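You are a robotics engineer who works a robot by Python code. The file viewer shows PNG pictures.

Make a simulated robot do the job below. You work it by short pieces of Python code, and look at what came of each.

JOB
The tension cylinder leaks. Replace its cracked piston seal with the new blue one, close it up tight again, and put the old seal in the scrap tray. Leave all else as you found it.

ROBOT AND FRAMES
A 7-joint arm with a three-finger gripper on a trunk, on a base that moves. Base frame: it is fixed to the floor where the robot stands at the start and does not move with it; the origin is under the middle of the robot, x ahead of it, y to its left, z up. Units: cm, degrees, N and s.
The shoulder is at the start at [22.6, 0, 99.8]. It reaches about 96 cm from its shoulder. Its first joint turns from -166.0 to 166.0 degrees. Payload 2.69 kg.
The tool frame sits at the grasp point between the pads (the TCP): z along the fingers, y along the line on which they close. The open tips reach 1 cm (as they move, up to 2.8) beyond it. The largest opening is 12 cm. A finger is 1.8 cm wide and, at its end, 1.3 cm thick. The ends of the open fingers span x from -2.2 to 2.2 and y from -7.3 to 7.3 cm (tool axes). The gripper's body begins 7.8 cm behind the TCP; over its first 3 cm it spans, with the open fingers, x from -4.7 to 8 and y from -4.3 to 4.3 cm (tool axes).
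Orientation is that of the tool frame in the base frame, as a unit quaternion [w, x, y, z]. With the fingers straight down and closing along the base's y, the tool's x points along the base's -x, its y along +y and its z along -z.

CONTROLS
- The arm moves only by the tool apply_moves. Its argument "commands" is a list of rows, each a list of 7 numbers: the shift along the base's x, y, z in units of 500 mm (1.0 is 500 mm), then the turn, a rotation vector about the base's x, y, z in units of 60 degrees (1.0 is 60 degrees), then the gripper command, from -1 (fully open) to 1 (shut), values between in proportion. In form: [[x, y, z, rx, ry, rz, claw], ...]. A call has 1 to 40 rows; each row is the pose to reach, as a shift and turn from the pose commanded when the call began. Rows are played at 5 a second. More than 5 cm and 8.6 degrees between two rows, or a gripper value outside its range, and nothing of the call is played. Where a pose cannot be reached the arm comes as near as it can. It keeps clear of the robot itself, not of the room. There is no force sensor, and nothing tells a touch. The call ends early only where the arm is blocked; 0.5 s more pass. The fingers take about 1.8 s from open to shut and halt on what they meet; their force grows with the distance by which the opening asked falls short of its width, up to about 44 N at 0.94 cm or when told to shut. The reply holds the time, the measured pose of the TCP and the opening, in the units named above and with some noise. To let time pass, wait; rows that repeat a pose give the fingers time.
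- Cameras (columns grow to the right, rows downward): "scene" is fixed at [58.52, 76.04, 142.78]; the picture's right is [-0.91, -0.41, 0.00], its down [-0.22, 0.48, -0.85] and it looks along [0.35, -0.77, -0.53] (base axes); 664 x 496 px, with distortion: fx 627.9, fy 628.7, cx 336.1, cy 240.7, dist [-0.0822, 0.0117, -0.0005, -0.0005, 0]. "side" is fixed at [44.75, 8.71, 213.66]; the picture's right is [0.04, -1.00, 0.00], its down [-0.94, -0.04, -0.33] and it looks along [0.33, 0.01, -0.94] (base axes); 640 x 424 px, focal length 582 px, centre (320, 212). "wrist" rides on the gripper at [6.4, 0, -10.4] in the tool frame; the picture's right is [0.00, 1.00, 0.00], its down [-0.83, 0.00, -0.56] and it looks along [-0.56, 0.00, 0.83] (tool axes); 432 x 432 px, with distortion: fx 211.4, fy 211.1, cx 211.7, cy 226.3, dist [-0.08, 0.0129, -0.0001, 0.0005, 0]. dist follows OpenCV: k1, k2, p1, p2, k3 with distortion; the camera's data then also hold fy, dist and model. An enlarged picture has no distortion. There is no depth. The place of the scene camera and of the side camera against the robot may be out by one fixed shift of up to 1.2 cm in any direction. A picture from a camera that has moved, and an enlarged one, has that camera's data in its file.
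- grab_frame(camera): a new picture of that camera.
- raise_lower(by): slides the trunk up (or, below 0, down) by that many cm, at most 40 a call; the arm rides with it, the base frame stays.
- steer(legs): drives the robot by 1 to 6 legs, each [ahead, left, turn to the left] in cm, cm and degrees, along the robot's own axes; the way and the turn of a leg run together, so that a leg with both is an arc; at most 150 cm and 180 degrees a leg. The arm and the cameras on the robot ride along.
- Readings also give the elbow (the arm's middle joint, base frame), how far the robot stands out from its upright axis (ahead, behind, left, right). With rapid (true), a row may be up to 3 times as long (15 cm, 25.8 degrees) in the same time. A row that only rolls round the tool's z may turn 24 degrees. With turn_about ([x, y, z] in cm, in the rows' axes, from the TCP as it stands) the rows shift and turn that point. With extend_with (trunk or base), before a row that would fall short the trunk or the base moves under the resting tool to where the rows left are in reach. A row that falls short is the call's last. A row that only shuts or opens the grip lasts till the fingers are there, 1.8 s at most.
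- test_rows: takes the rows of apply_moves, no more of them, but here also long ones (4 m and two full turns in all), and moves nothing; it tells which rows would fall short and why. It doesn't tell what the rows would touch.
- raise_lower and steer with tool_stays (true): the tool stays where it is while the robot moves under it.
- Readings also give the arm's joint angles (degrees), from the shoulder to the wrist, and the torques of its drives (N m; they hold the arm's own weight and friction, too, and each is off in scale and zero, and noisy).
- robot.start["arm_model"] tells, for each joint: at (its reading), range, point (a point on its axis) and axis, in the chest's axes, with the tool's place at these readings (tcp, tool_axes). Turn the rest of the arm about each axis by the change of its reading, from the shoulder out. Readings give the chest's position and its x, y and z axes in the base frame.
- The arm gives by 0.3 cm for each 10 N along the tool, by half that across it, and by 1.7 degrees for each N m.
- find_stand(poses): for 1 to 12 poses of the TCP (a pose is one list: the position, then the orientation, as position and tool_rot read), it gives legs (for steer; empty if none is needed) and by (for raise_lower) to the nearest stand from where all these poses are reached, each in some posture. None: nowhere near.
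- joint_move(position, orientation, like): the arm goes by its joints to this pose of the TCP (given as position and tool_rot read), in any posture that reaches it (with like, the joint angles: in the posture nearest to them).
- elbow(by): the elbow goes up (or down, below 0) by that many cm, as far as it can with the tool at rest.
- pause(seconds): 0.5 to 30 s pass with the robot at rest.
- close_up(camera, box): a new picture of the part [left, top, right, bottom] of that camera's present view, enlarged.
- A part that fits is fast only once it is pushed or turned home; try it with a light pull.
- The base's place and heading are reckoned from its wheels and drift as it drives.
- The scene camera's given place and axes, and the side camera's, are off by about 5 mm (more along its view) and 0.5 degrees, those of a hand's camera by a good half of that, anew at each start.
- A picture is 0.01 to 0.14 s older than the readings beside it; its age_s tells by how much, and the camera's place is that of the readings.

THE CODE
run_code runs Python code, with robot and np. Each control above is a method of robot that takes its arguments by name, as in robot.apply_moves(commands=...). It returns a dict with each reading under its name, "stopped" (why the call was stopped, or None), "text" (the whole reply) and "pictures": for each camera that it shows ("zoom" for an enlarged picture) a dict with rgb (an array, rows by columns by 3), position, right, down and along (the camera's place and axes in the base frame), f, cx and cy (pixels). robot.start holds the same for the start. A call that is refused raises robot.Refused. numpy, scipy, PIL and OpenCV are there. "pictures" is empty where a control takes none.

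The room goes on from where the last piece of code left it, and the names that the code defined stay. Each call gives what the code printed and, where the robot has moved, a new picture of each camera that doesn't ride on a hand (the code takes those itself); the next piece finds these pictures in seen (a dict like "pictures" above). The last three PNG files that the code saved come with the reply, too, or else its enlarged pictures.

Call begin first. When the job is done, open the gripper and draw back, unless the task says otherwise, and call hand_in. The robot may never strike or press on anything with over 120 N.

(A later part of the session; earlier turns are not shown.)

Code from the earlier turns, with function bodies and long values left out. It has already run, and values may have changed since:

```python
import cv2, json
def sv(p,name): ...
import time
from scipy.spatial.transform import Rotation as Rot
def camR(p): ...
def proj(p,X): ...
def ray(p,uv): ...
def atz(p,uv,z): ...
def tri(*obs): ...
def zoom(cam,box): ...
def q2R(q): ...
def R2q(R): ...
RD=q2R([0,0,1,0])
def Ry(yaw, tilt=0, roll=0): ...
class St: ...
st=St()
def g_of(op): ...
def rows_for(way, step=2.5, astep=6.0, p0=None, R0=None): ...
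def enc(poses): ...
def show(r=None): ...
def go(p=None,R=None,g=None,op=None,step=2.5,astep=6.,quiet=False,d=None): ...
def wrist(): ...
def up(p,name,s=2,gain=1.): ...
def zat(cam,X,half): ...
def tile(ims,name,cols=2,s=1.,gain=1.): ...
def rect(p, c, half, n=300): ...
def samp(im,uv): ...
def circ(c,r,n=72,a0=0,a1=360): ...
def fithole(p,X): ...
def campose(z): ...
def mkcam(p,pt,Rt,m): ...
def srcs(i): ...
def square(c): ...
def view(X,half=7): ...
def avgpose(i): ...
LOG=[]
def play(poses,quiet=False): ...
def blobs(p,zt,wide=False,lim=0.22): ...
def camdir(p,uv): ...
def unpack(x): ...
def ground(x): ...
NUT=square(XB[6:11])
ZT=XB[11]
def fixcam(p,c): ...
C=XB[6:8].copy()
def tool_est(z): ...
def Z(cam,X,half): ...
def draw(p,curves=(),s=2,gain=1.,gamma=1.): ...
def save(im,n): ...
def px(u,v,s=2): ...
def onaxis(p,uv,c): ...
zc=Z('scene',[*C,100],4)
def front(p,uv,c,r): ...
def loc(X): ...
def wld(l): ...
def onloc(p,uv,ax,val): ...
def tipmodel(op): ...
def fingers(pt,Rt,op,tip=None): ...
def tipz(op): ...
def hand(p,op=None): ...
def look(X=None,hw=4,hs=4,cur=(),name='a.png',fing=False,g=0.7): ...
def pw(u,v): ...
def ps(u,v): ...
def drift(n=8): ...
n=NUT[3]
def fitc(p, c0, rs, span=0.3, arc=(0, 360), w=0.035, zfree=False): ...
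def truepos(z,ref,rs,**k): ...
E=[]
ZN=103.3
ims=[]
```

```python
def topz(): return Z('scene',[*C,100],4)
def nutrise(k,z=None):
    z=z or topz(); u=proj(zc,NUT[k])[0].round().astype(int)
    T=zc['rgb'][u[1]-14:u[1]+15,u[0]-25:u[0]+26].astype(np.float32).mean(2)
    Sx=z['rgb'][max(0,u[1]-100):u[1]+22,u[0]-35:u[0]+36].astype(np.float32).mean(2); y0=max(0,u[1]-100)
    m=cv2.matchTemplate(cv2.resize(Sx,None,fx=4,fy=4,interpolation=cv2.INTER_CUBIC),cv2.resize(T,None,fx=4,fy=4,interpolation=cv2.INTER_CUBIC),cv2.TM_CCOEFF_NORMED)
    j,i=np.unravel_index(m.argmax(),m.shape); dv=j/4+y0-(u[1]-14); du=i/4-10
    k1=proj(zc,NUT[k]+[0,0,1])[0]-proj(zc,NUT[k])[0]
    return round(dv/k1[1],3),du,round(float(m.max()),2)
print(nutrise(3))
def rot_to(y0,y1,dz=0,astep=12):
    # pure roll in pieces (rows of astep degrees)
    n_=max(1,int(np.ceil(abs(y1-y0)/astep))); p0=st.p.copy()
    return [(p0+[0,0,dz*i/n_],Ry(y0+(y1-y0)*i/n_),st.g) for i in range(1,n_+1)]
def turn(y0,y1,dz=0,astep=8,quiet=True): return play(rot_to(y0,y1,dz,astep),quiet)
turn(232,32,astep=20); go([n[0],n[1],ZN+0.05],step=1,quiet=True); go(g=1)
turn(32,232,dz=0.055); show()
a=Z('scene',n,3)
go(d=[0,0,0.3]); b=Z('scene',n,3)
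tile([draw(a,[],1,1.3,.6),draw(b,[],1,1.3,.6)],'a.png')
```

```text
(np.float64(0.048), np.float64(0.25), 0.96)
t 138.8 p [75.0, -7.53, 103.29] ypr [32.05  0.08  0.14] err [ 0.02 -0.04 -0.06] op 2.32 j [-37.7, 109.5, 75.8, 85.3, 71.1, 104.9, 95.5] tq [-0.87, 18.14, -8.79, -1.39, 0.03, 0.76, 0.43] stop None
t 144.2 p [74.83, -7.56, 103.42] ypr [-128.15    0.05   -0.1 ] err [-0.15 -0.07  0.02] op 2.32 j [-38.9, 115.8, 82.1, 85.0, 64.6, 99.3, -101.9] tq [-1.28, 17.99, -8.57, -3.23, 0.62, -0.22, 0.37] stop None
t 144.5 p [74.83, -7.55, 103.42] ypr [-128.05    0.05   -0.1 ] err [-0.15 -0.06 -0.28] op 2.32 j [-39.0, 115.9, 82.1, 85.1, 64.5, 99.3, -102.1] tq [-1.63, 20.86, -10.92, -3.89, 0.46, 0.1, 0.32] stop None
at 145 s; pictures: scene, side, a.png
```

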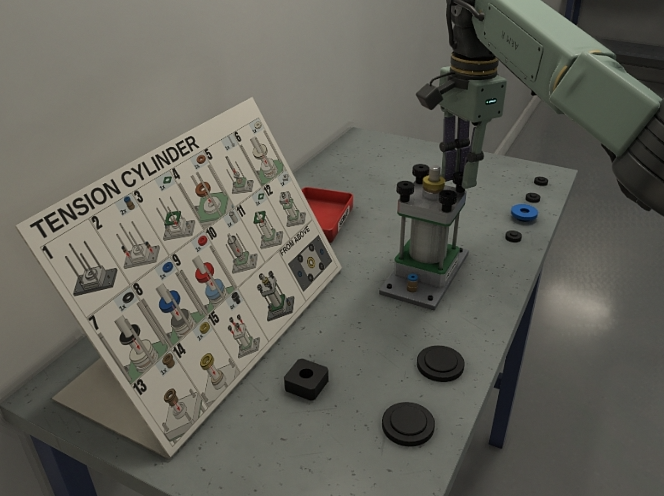

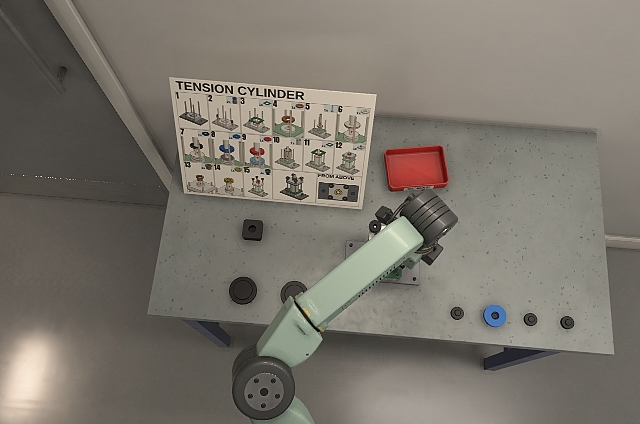

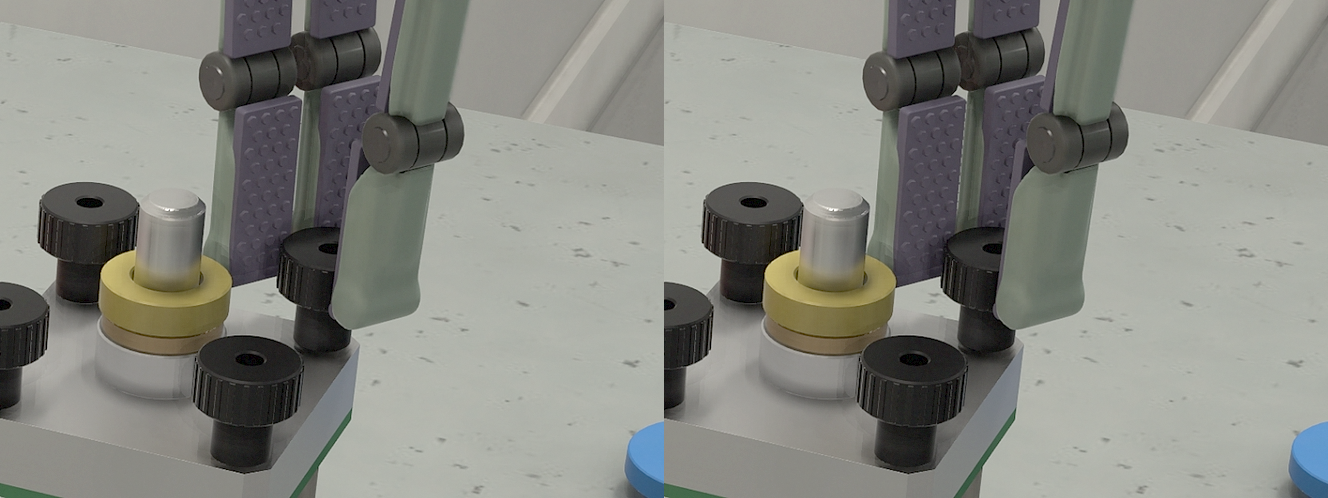

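```python
def pulltest(h=0.3):
    z0=st.last['position'][2]; t0=st.last['joint torques'][1]
    go(d=[0,0,h],quiet=True); dz=st.last['position'][2]-z0; dt=st.last['joint torques'][1]-t0
    return dz,dt
tot={3:400}
go(d=[0,0,-0.3],quiet=True)
def unscrew(k,y0,y1,ycur,maxs=4,nseg=2,gripped=True):
    n=NUT[k]
    for s in range(maxs):
        if gripped:
            go(op=3.6,quiet=True); go([n[0],n[1],105.6+tot[k]/3600],step=1.2,quiet=True)
            print(' rise',nutrise(k),'tot',tot[k])
            turn(ycur,y0,astep=20)
        go([n[0],n[1],ZN+tot[k]/3600],step=1,quiet=True); go(g=1,quiet=True); gripped=True
        ys=np.linspace(y0,y1,nseg+1)
        for a,b in zip(ys[:-1],ys[1:]):
            turn(a,b,dz=(b-a)/3600); tot[k]+=b-a; ycur=b; tq=st.last['joint torques'][6]
            dz,dt=pulltest(); print(k,tot[k],'op',st.last['opening'],'tq7',tq,'pull',round(dz,2),round(dt,1),LOG[-1][1])
            if dz>0.17 and dt<1.8: return True,ycur
            go(d=[0,0,-0.3],quiet=True)
    return False,ycur
free,ycur=unscrew(3,32,232,232,4)
print(free,ycur); look(n)
```

```text
rise (np.float64(0.102), np.float64(0.75), 0.95) tot 400
3 500.0 op 2.32 tq7 0.45 pull 0.0 2.4 [ 0.091 -0.02  -0.379]
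3 600.0 op 2.32 tq7 0.35 pull 0.0 0.9 [-0.079 -0.03  -0.257]
 rise (np.float64(0.156), np.float64(1.0), 0.96) tot 600.0
3 700.0 op 2.3 tq7 0.31 pull 0.0 2.6 [-0.059 -0.02  -0.314]
3 800.0 op 2.3 tq7 0.44 pull 0.01 2.5 [-0.079 -0.07  -0.312]
 rise (np.float64(0.218), np.float64(0.75), 0.96) tot 800.0
3 900.0 op 2.3 tq7 0.51 pull 0.0 2.2 [-0.099  0.04  -0.35 ]
3 1000.0 op 2.3 tq7 0.34 pull 0.0 2.7 [-0.129  0.07  -0.348]
 rise (np.float64(0.272), np.float64(1.25), 0.95) tot 1000.0
3 1100.0 op 2.32 tq7 0.45 pull 0.0 2.7 [ 0.011 -0.1   -0.266]
3 1200.0 op 2.32 tq7 0.39 pull 0.0 3.2 [ 0.021 -0.12  -0.273]
False 232.0
at 199 s; pictures: scene, side, a.png
```

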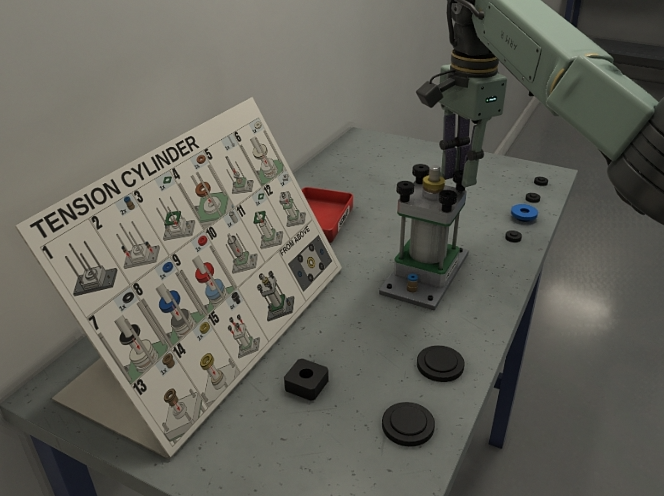

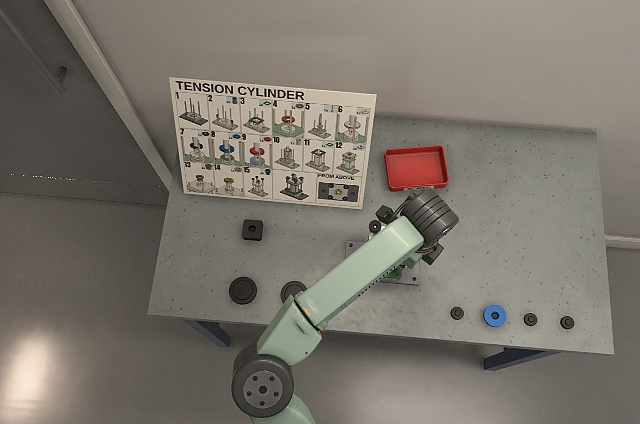

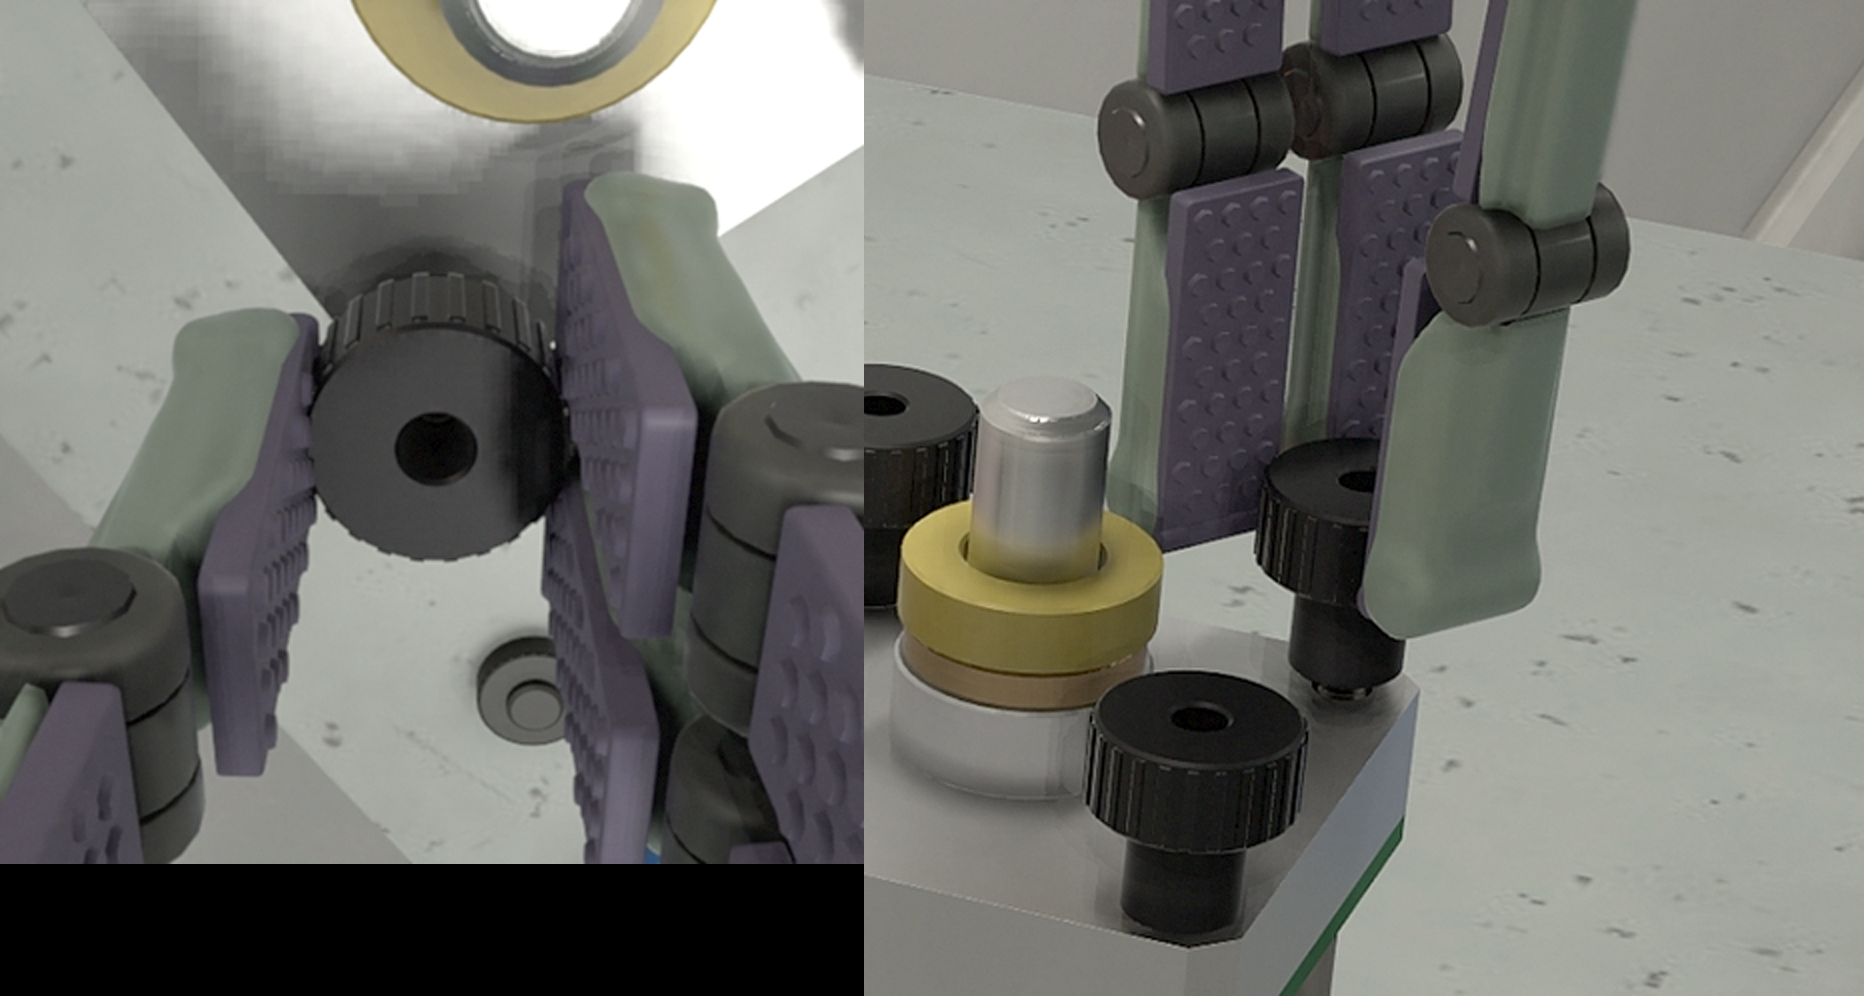

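```python
t0=time.time()
free,ycur=unscrew(3,32,232,232,6)
print(free, ycur, time.time()-t0); look(n)
```

```text
rise (np.float64(0.326), np.float64(1.5), 0.96) tot 1200.0
3 1300.0 op 2.32 tq7 0.44 pull 0.0 2.2 [ 0.171  0.06  -0.181]
3 1400.0 op 2.32 tq7 0.4 pull 0.0 2.8 [-0.089  0.04  -0.089]
 rise (np.float64(0.381), np.float64(1.75), 0.97) tot 1400.0
3 1500.0 op 2.34 tq7 0.41 pull 0.27 0.6 [-0.019  0.01   0.013]
True 132.0 16.291001081466675
at 221 s; pictures: scene, side, a.png
```

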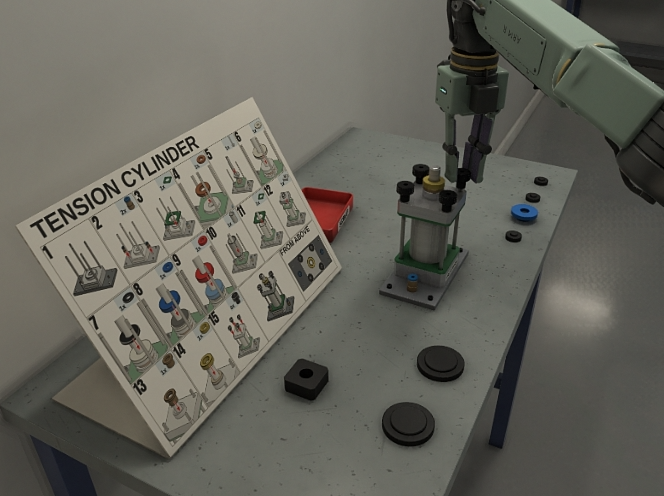

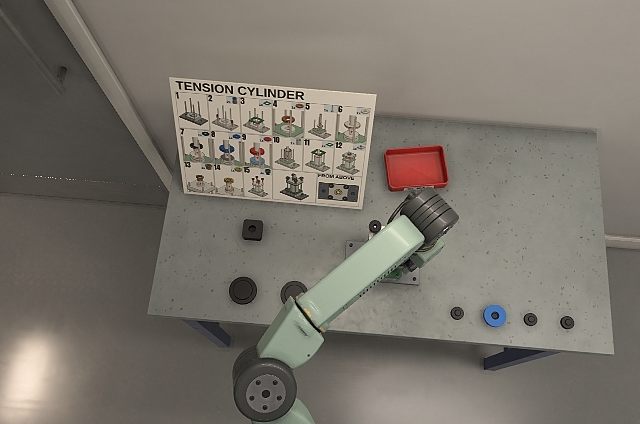

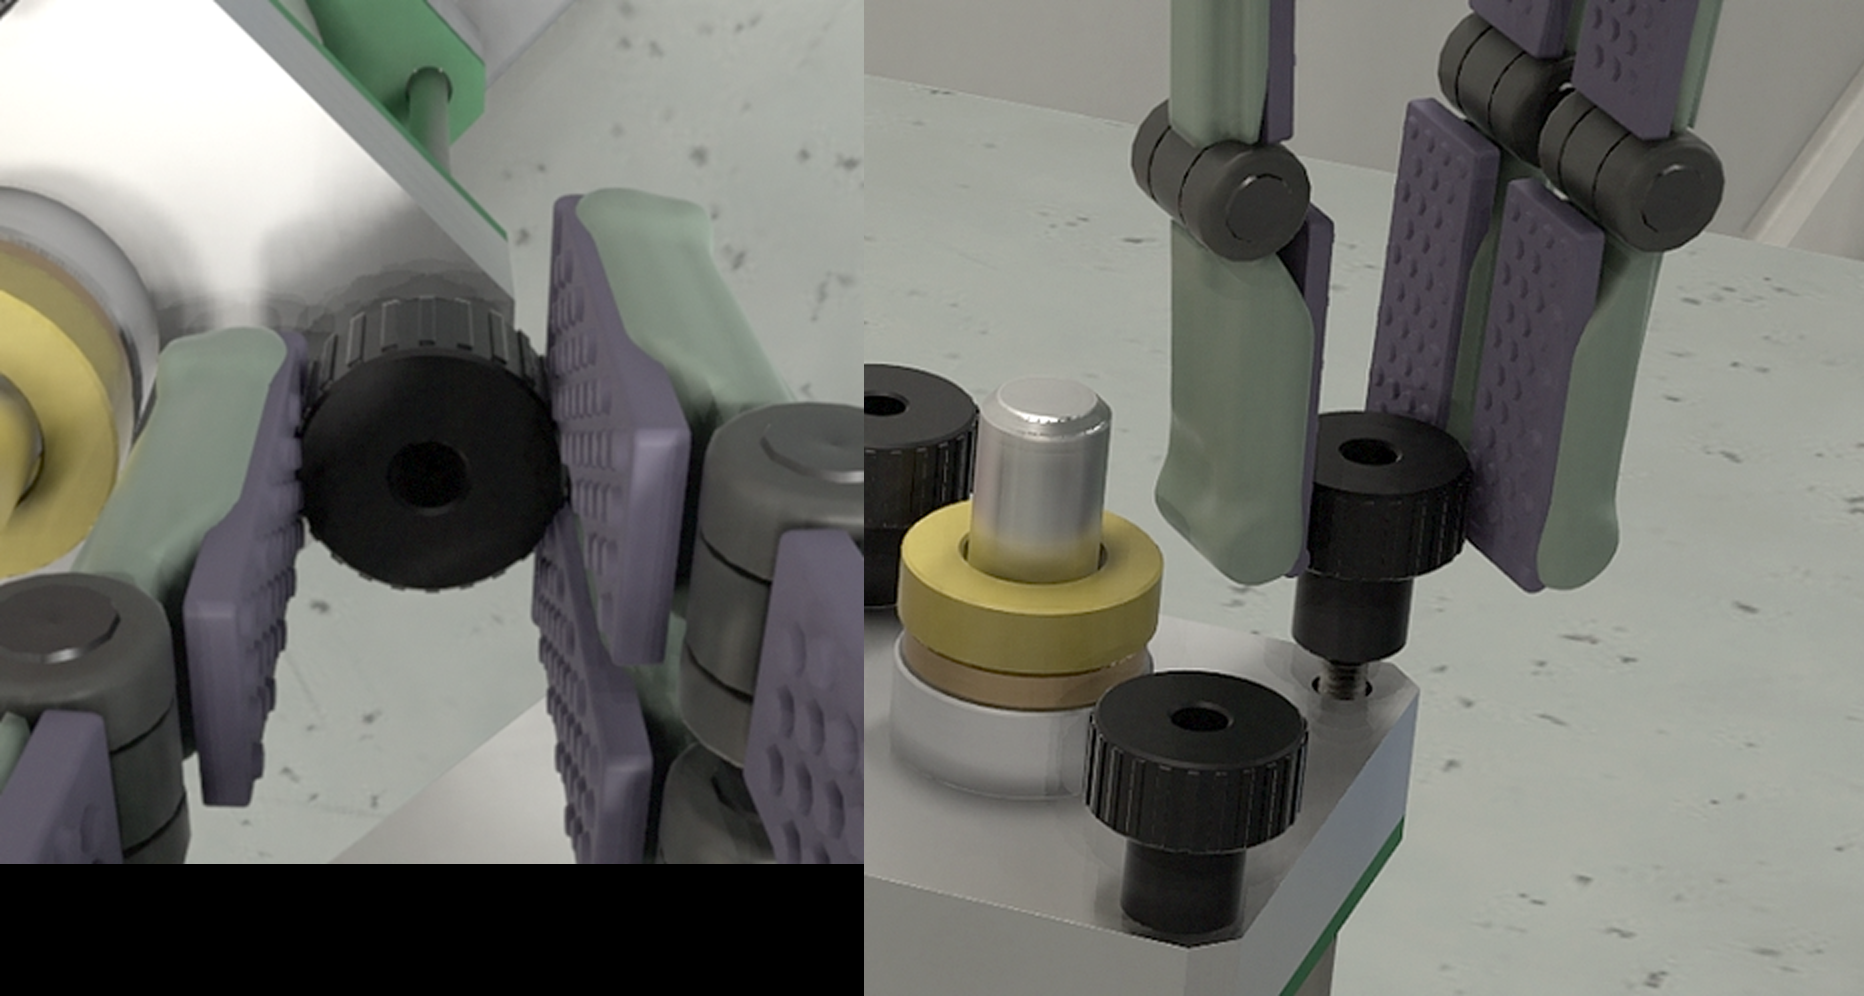

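```python
go(d=[0,0,2.2],step=0.5); look(n+[0,0,1],name='a.png')
go([n[0],n[1],109],step=1.5)
PARK={3:np.array([79,-22.]),2:np.array([79,-29.]),1:np.array([79,-36.]),0:np.array([79,-43.])}
go([*PARK[3],108],90); go([*PARK[3],90.0],step=2)
look([*PARK[3],86],cur=[circ([*PARK[3],ZT],0.7,24)],name='b.png')
```

```text
t 222.9 p [74.89, -7.48, 106.23] ypr [131.99   0.     0.  ] err [-0.09  0.01  0.01] op 2.34 j [-38.1, 118.5, 81.6, 81.7, 62.5, 101.2, -0.5] tq [-0.28, 18.33, -8.85, -3.55, -0.03, 0.34, 0.45] stop None
t 223.7 p [74.94, -7.33, 108.92] ypr [131.99   0.15   0.06] err [-0.04  0.16 -0.08] op 2.34 j [-37.3, 120.3, 80.5, 78.5, 61.4, 103.9, 0.7] tq [-0.28, 17.84, -8.62, -3.04, 0.17, 0.2, 0.41] stop None
t 225.7 p [78.94, -21.87, 108.15] ypr [90.    0.32 -0.16] err [-0.06  0.13  0.15] op 2.34 j [-10.5, 115.9, 84.9, 57.2, 70.2, 107.4, 38.9] tq [-0.21, 20.99, -7.44, -2.06, 0.11, 0.23, 0.51] stop None
t 228.0 p [78.94, -22.1, 90.07] ypr [90.    0.08 -0.08] err [-0.06 -0.1   0.07] op 2.34 j [-16.8, 103.0, 91.5, 75.2, 77.1, 91.9, 31.5] tq [-0.65, 22.27, -9.24, -0.28, 0.06, 0.19, 0.46] stop None
at 228 s; pictures: scene, side, a.png, b.png
```

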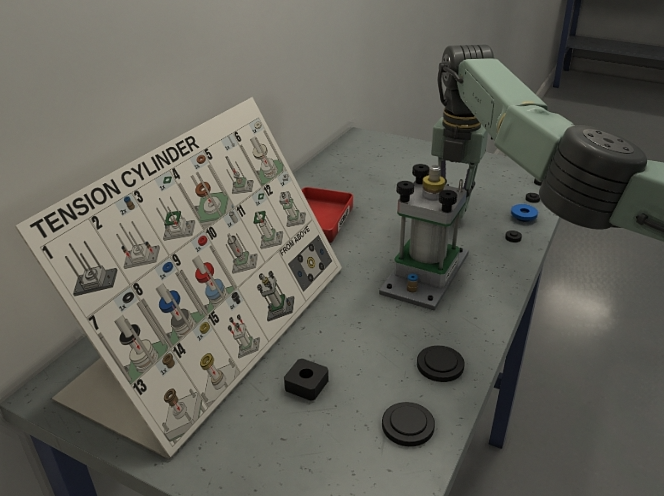

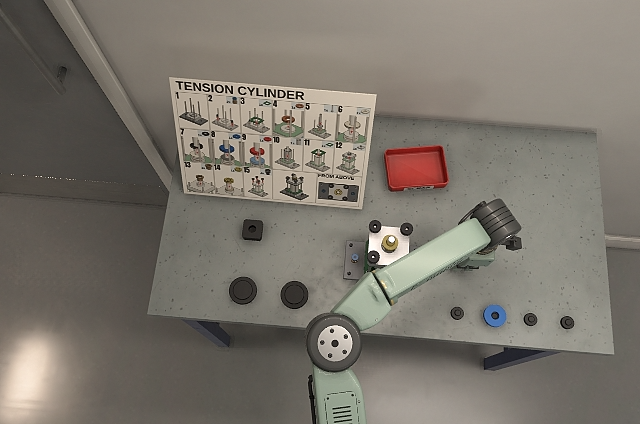

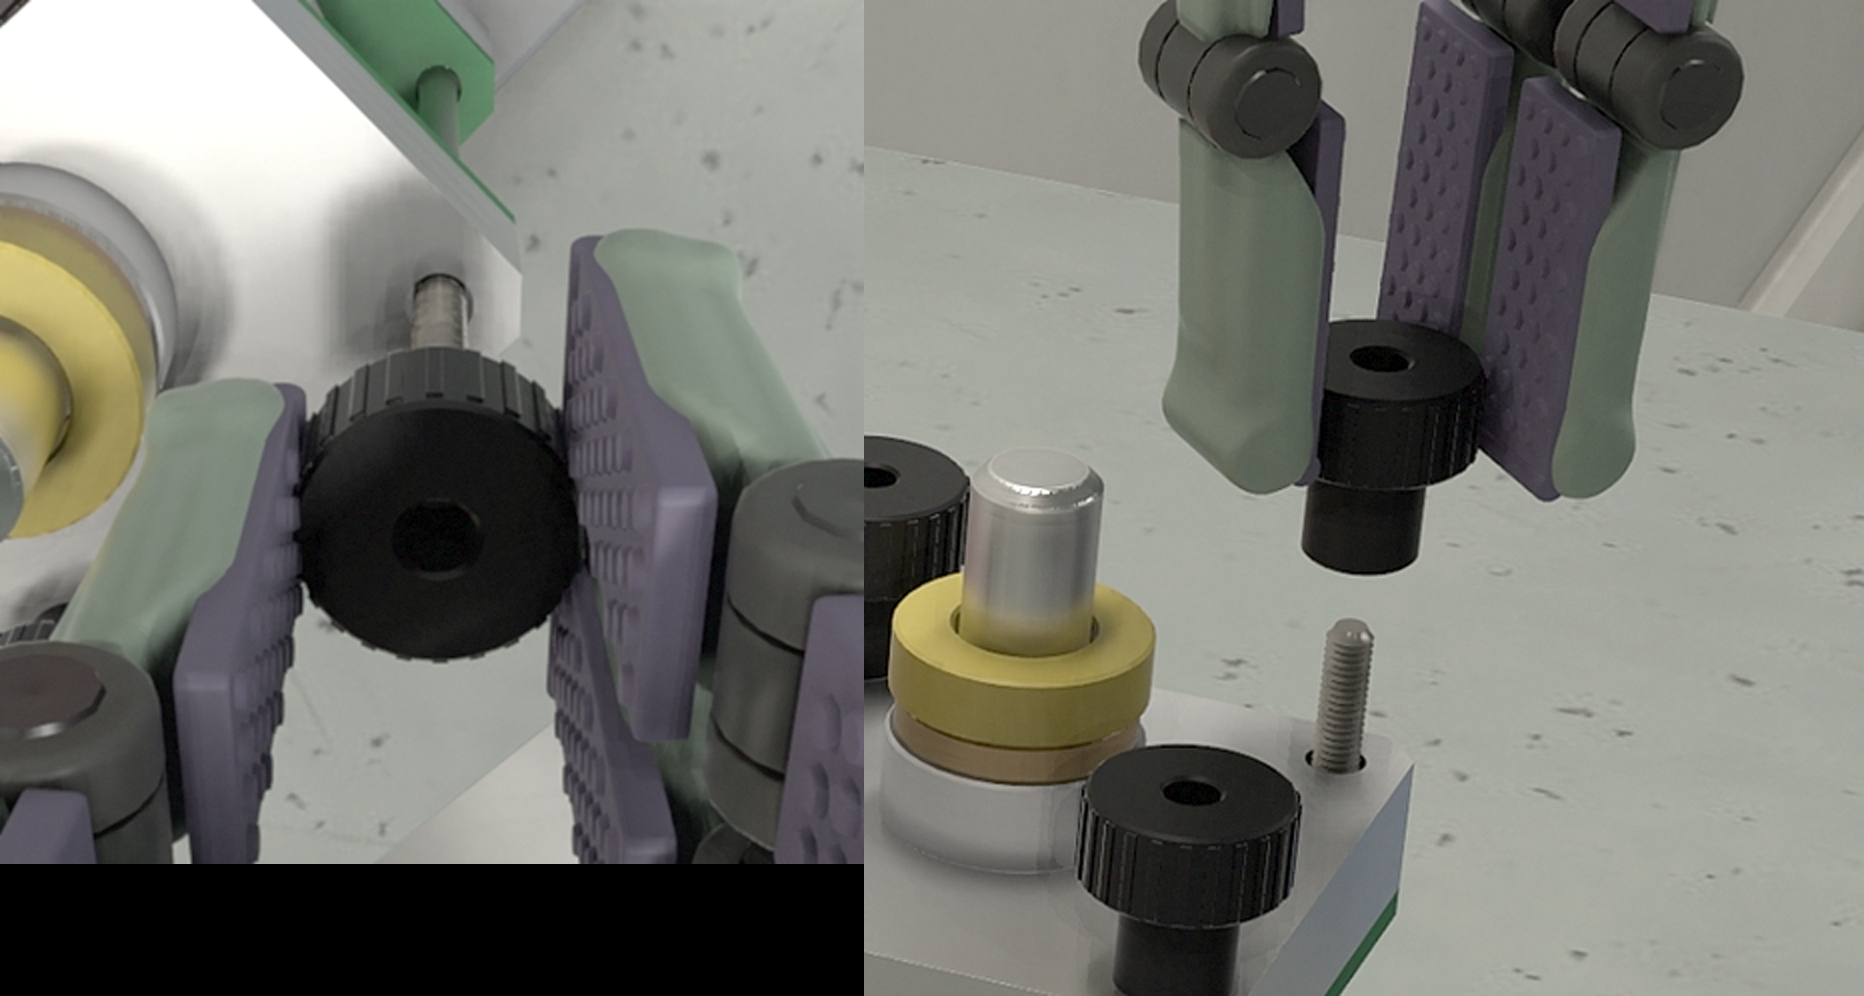

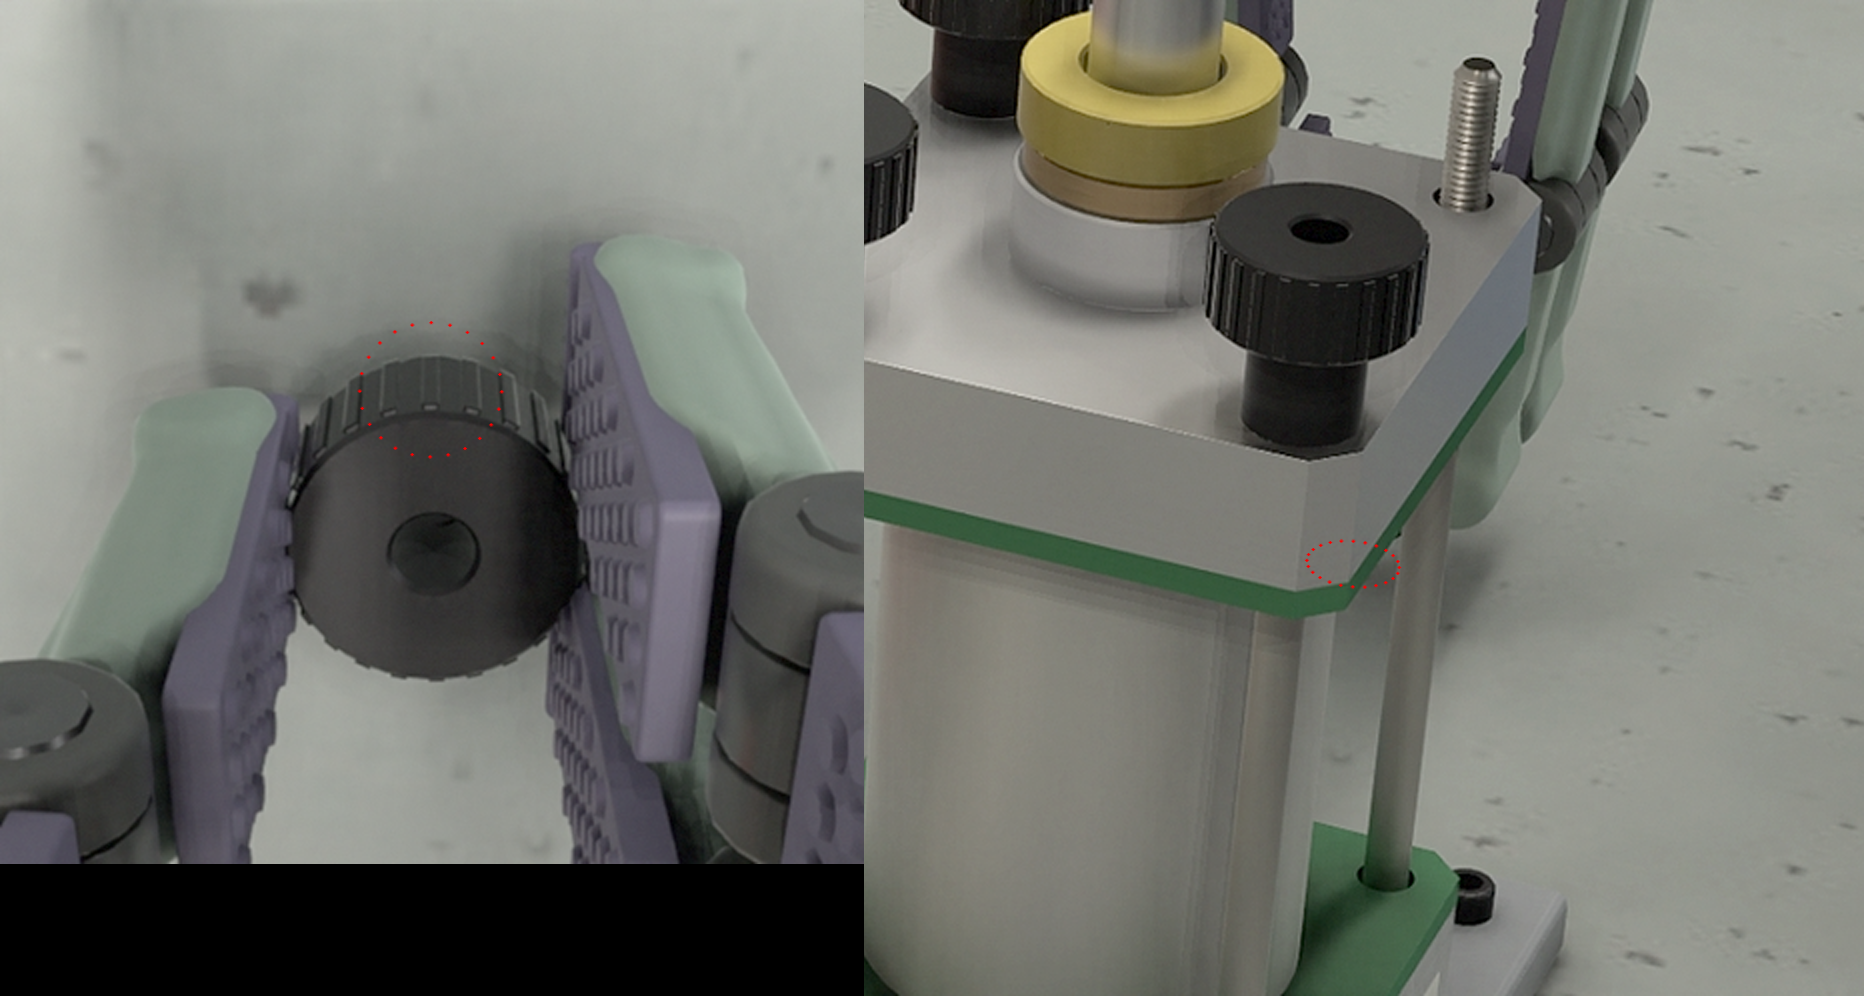

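```python
def steps(zs):
    for z in zs:
        go([st.p[0],st.p[1],z],quiet=True); r=st.last; print(round(z,2),r['position'],LOG[-1][1],r['joint torques'][1:4],r['opening'])
steps([89.6,89.5,89.4,89.3,89.2,89.1,89.0])
```

```text
89.6 [78.97, -22.02, 89.63] [-0.03 -0.02  0.03] [21.48, -9.22, -0.55] 2.34
89.5 [78.96, -22.02, 89.63] [-0.04 -0.02  0.13] [21.45, -8.93, -1.3] 2.34
89.4 [79.06, -22.01, 89.42] [ 0.06 -0.01  0.02] [21.48, -9.18, -0.28] 2.34
89.3 [79.19, -22.04, 89.38] [ 0.19 -0.04  0.08] [21.72, -9.43, -0.28] 2.34
89.2 [79.18, -22.04, 89.33] [ 0.18 -0.04  0.13] [21.62, -8.95, -1.0] 2.34
89.1 [79.05, -22.02, 89.34] [ 0.05 -0.02  0.24] [19.86, -8.2, -0.82] 2.34
89.0 [79.05, -22.02, 89.34] [ 0.05 -0.02  0.34] [18.55, -7.45, -0.5] 2.34
at 231 s; pictures: scene, side
```

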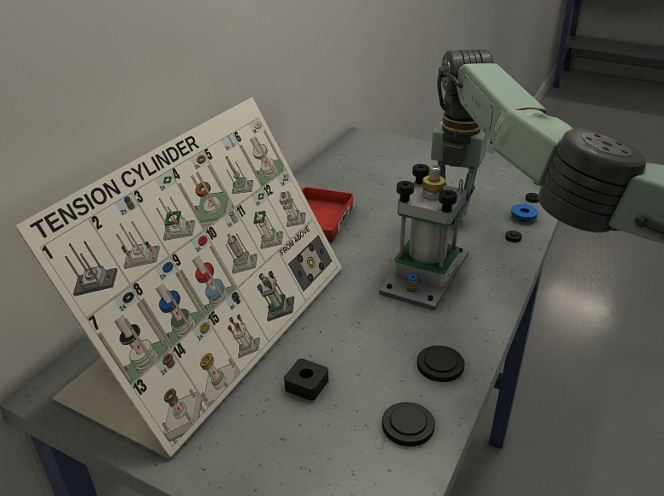

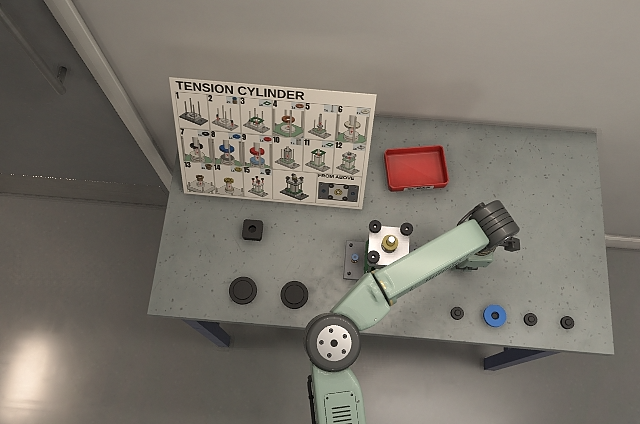

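```python
go([*PARK[3],89.18],quiet=True); go(op=2.7,quiet=True); go(op=4,quiet=True); go([*PARK[3],93],step=1)
NH=2.57
z=Z('wrist',[*PARK[3],ZT+NH],4); c,s=fitc(z,[*PARK[3],ZT+NH],[(0.355,0),(1.2,0)]); print(c,s); save(draw(z,[circ(c,1.2,36)],1,1.3,.7),'b.png')
go([*PARK[3],109])
n=NUT[2]; tot[2]=0
go([n[0],n[1],109],-20,op=3.6,astep=8); go([n[0],n[1],105.6],step=1.2)
free,ycur=unscrew(2,-20,145,-20,10,nseg=1,gripped=False)
print(free,ycur); look(n)
```

```text
t 234.1 p [78.93, -21.93, 93.1] ypr [90.    0.08 -0.08] err [-0.07  0.07  0.1 ] op 4.03 j [-16.4, 105.2, 89.9, 73.5, 75.5, 94.3, 32.3] tq [-0.16, 22.08, -8.63, -1.12, 0.02, 0.37, 0.5] stop None
[ 78.94  -21.888  87.453] 0.5374091
t 235.9 p [79.01, -21.91, 109.16] ypr [90.    0.16  0.  ] err [0.01 0.09 0.16] op 4.03 j [-9.5, 116.6, 84.8, 55.1, 70.2, 108.8, 39.8] tq [-1.52, 21.38, -6.93, -1.48, 0.15, 0.08, 0.35] stop None
t 239.0 p [75.18, -1.15, 109.01] ypr [-20.28   0.04   0.23] err [-0.12 -0.02  0.01] op 3.6 j [-41.3, 110.4, 68.9, 78.9, 72.6, 113.5, 155.3] tq [-0.45, 19.11, -7.73, -1.43, 0.22, 0.37, 0.45] stop None
t 240.1 p [75.24, -1.08, 105.75] ypr [-20.17   0.04   0.23] err [-0.06  0.05  0.15] op 3.6 j [-42.7, 107.5, 70.4, 83.1, 74.0, 110.9, 153.7] tq [-0.72, 18.53, -8.31, -0.38, 0.13, 0.22, 0.39] stop None
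2 165.0 op 2.38 tq7 0.44 pull 0.0 2.5 [-0.09   0.053 -0.226]
 rise (np.float64(0.046), np.float64(0.25), 0.96) tot 165.0
2 330.0 op 2.34 tq7 0.43 pull 0.0 3.1 [ 0.06   0.033 -0.372]
 rise (np.float64(0.085), np.float64(0.25), 0.95) tot 330.0
2 495.0 op 2.3 tq7 0.41 pull 0.0 2.0 [-0.12   0.023 -0.377]
 rise (np.float64(0.138), np.float64(0.5), 0.95) tot 495.0
2 660.0 op 2.33 tq7 0.41 pull 0.0 2.3 [-0.1   -0.017 -0.173]
 rise (np.float64(0.184), np.float64(0.75), 0.96) tot 660.0
2 825.0 op 2.33 tq7 0.43 pull 0.0 2.5 [ 0.04  -0.007 -0.279]
 rise (np.float64(0.229), np.float64(1.0), 0.96) tot 825.0
2 990.0 op 2.35 tq7 0.34 pull 0.0 3.1 [-0.02   0.123 -0.285]
 rise (np.float64(0.275), np.float64(1.25), 0.95) tot 990.0
2 1155.0 op 2.28 tq7 0.39 pull 0.0 3.4 [-0.08   0.143 -0.201]
 rise (np.float64(0.321), np.float64(1.25), 0.96) tot 1155.0
2 1320.0 op 2.3 tq7 0.46 pull 0.0 2.7 [ 0.01   0.073 -0.397]
 rise (np.float64(0.367), np.float64(1.5), 0.95) tot 1320.0
2 1485.0 op 2.3 tq7 0.42 pull 0.31 -0.8 [-0.04  -0.027 -0.062]
True 145.0
at 337 s; pictures: scene, side, b.png, a.png
```

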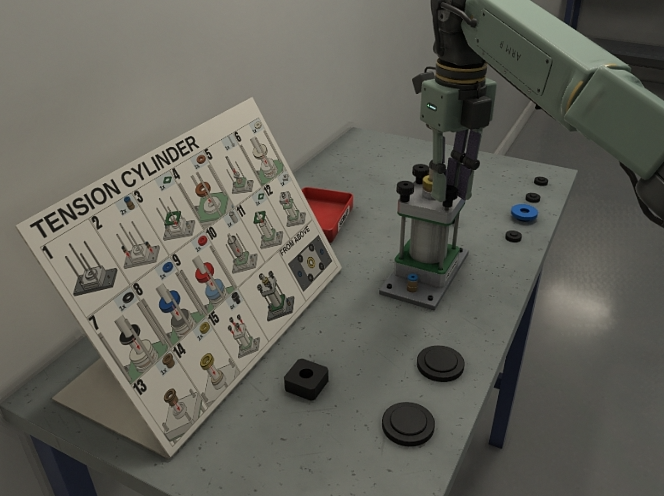

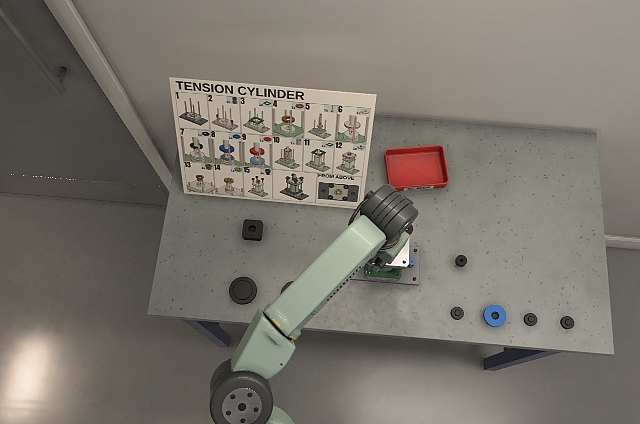

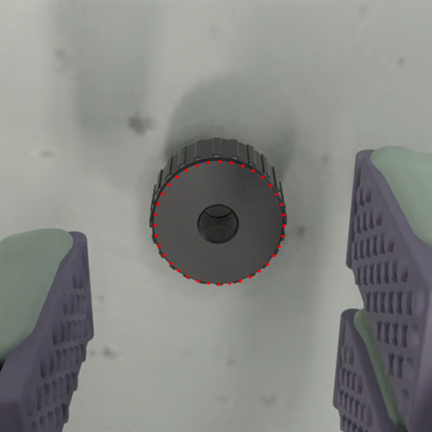

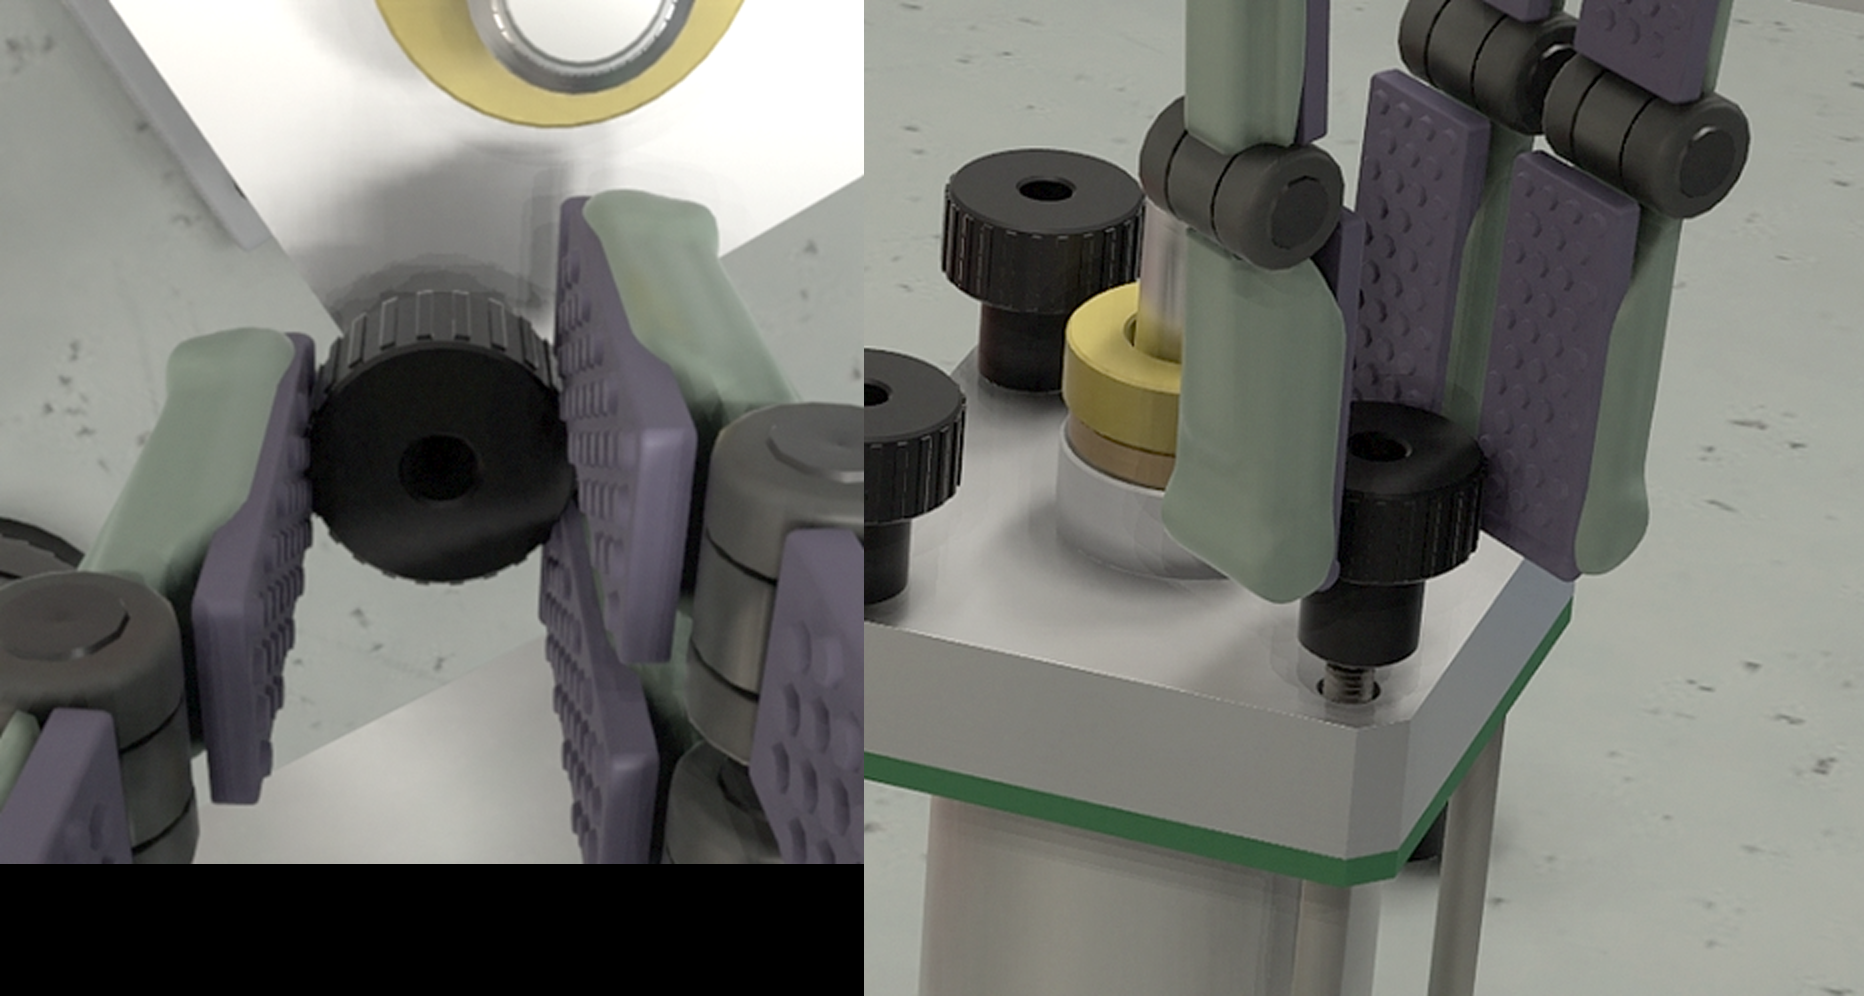

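```python
def load():
    t=st.last['joint torques']; return t[1]-t[2]
def touchdown(zexp,start=0.45,over=0.5,stp=0.1,thr=2.0,back=0.1,verbose=True,faststep=1.5):
    x,y=st.p[:2]
    if st.p[2]>zexp+start+0.4: go([x,y,zexp+start+0.4],step=faststep,quiet=True)
    L=[];tr=[]
    for z in [zexp+start+0.2,zexp+start+0.1,zexp+start]:
        go([x,y,z],quiet=True); L.append(load()); tr.append((round(z,2),round(load(),1),round(LOG[-1][1][2],2)))
    base=np.median(L); hit=False
    while z>zexp-over:
        z-=stp; go([x,y,z],quiet=True); tr.append((round(z,2),round(load(),1),round(LOG[-1][1][2],2)))
        if load()<base-thr and LOG[-1][1][2]>0.06: hit=True; break
    if verbose: print('touch',hit,[tuple(float(v) for v in t) for t in tr])
    if hit and back: go([x,y,z+back],quiet=True)
    return hit,z
def park(k):
    n=NUT[k]; go(d=[0,0,2.2],step=0.6,quiet=True); go([n[0],n[1],109],step=1.5,quiet=True)
    y=yawnow(); 
    if y>200 or y<-40: turn(y%360,150,astep=20)
    go([*PARK[k],108],90,astep=8); hit,z=touchdown(89.22)
    assert hit
    go(op=2.7,quiet=True); go(op=4,quiet=True); go([*PARK[k],93],step=1,quiet=True)
    z=Z('wrist',[*PARK[k],ZT+NH],4); c,s=fitc(z,[*PARK[k],ZT+NH],[(0.355,0),(1.2,0)]); print('parked',c,s); save(draw(z,[circ(c,1.2,36)],1,1.3,.7),'b.png')
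    go([*PARK[k],109],quiet=True)
def yawnow():
    y=float((st.R*RD.inv()).as_euler('ZYX',degrees=True)[0]); return y+360 if y<-45 else y
park(2)
n=NUT[1]; tot[1]=0
go([n[0],n[1],109],120,op=3.6,astep=8); go([n[0],n[1],105.6],step=1.2)
free,ycur=unscrew(1,120,300,120,10,nseg=1,gripped=False)
print(free,ycur); show(); look(n)
```

```text
t 341.9 p [78.95, -28.97, 107.95] ypr [90.    0.16  0.16] err [-0.05  0.03 -0.05] op 2.3 j [2.9, 114.7, 87.0, 44.3, 74.0, 109.3, 39.4] tq [-0.98, 22.97, -6.3, -0.27, -0.02, 0.18, 0.44] stop None
touch True [(89.87, 31.1, 0.15), (89.77, 30.8, 0.23), (89.67, 32.0, 0.14), (89.57, 30.9, 0.24), (89.47, 31.5, 0.08), (89.37, 31.1, 0.03), (89.27, 31.3, 0.03), (89.17, 31.8, 0.13), (89.07, 29.6, 0.17), (88.97, 26.9, 0.27)]
parked [ 78.908 -29.014  87.453] 0.55135953
t 356.0 p [81.35, -7.86, 109.08] ypr [119.9   -0.06  -0.1 ] err [ 0.01 -0.05  0.08] op 3.61 j [-25.7, 116.4, 82.9, 59.5, 70.0, 108.8, 21.3] tq [-1.38, 21.08, -7.87, -1.34, 0.04, 0.17, 0.4] stop None
t 357.0 p [81.4, -7.79, 105.52] ypr [119.9   0.    0. ] err [ 0.06  0.02 -0.08] op 3.61 j [-27.9, 113.9, 83.4, 64.9, 70.6, 105.4, 19.0] tq [-0.77, 20.69, -8.33, -1.46, 0.04, 0.16, 0.45] stop None
1 180.0 op 2.31 tq7 0.42 pull 0.0 3.4 [ 0.014 -0.009 -0.35 ]
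 rise (np.float64(0.048), np.float64(0.0), 0.96) tot 180.0
1 360.0 op 2.3 tq7 0.42 pull 0.0 3.6 [-0.046 -0.049 -0.31 ]
 rise (np.float64(0.097), np.float64(0.25), 0.96) tot 360.0
1 540.0 op 2.3 tq7 0.44 pull 0.0 2.7 [ 0.024  0.011 -0.34 ]
 rise (np.float64(0.145), np.float64(0.25), 0.96) tot 540.0
1 720.0 op 2.29 tq7 0.38 pull 0.0 3.2 [ 0.034 -0.049 -0.25 ]
 rise (np.float64(0.194), np.float64(0.5), 0.96) tot 720.0
1 900.0 op 2.29 tq7 0.36 pull 0.0 3.2 [-0.016 -0.079 -0.3  ]
 rise (np.float64(0.249), np.float64(0.5), 0.96) tot 900.0
1 1080.0 op 2.3 tq7 0.37 pull 0.0 2.6 [-0.146 -0.099 -0.42 ]
 rise (np.float64(0.298), np.float64(0.75), 0.96) tot 1080.0
1 1260.0 op 2.33 tq7 0.42 pull 0.01 2.6 [-0.036 -0.019 -0.24 ]
 rise (np.float64(0.346), np.float64(1.0), 0.96) tot 1260.0
1 1440.0 op 2.33 tq7 0.55 pull 0.01 3.3 [-0.056 -0.039 -0.2  ]
 rise (np.float64(0.395), np.float64(1.0), 0.97) tot 1440.0
1 1620.0 op 2.3 tq7 0.5 pull 0.42 -0.2 [ 0.064 -0.009  0.03 ]
True 300.0
t 458.0 p [81.4, -7.82, 104.08] ypr [-60.1    0.11   0.2 ] err [ 0.06 -0.01  0.03] op 2.3 j [-29.1, 116.5, 89.5, 67.4, 65.7, 100.2, -160.5] tq [-0.26, 21.25, -8.23, -2.61, 0.22, 0.3, 0.46] stop None
at 458 s; pictures: scene, side, b.png, a.png
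```

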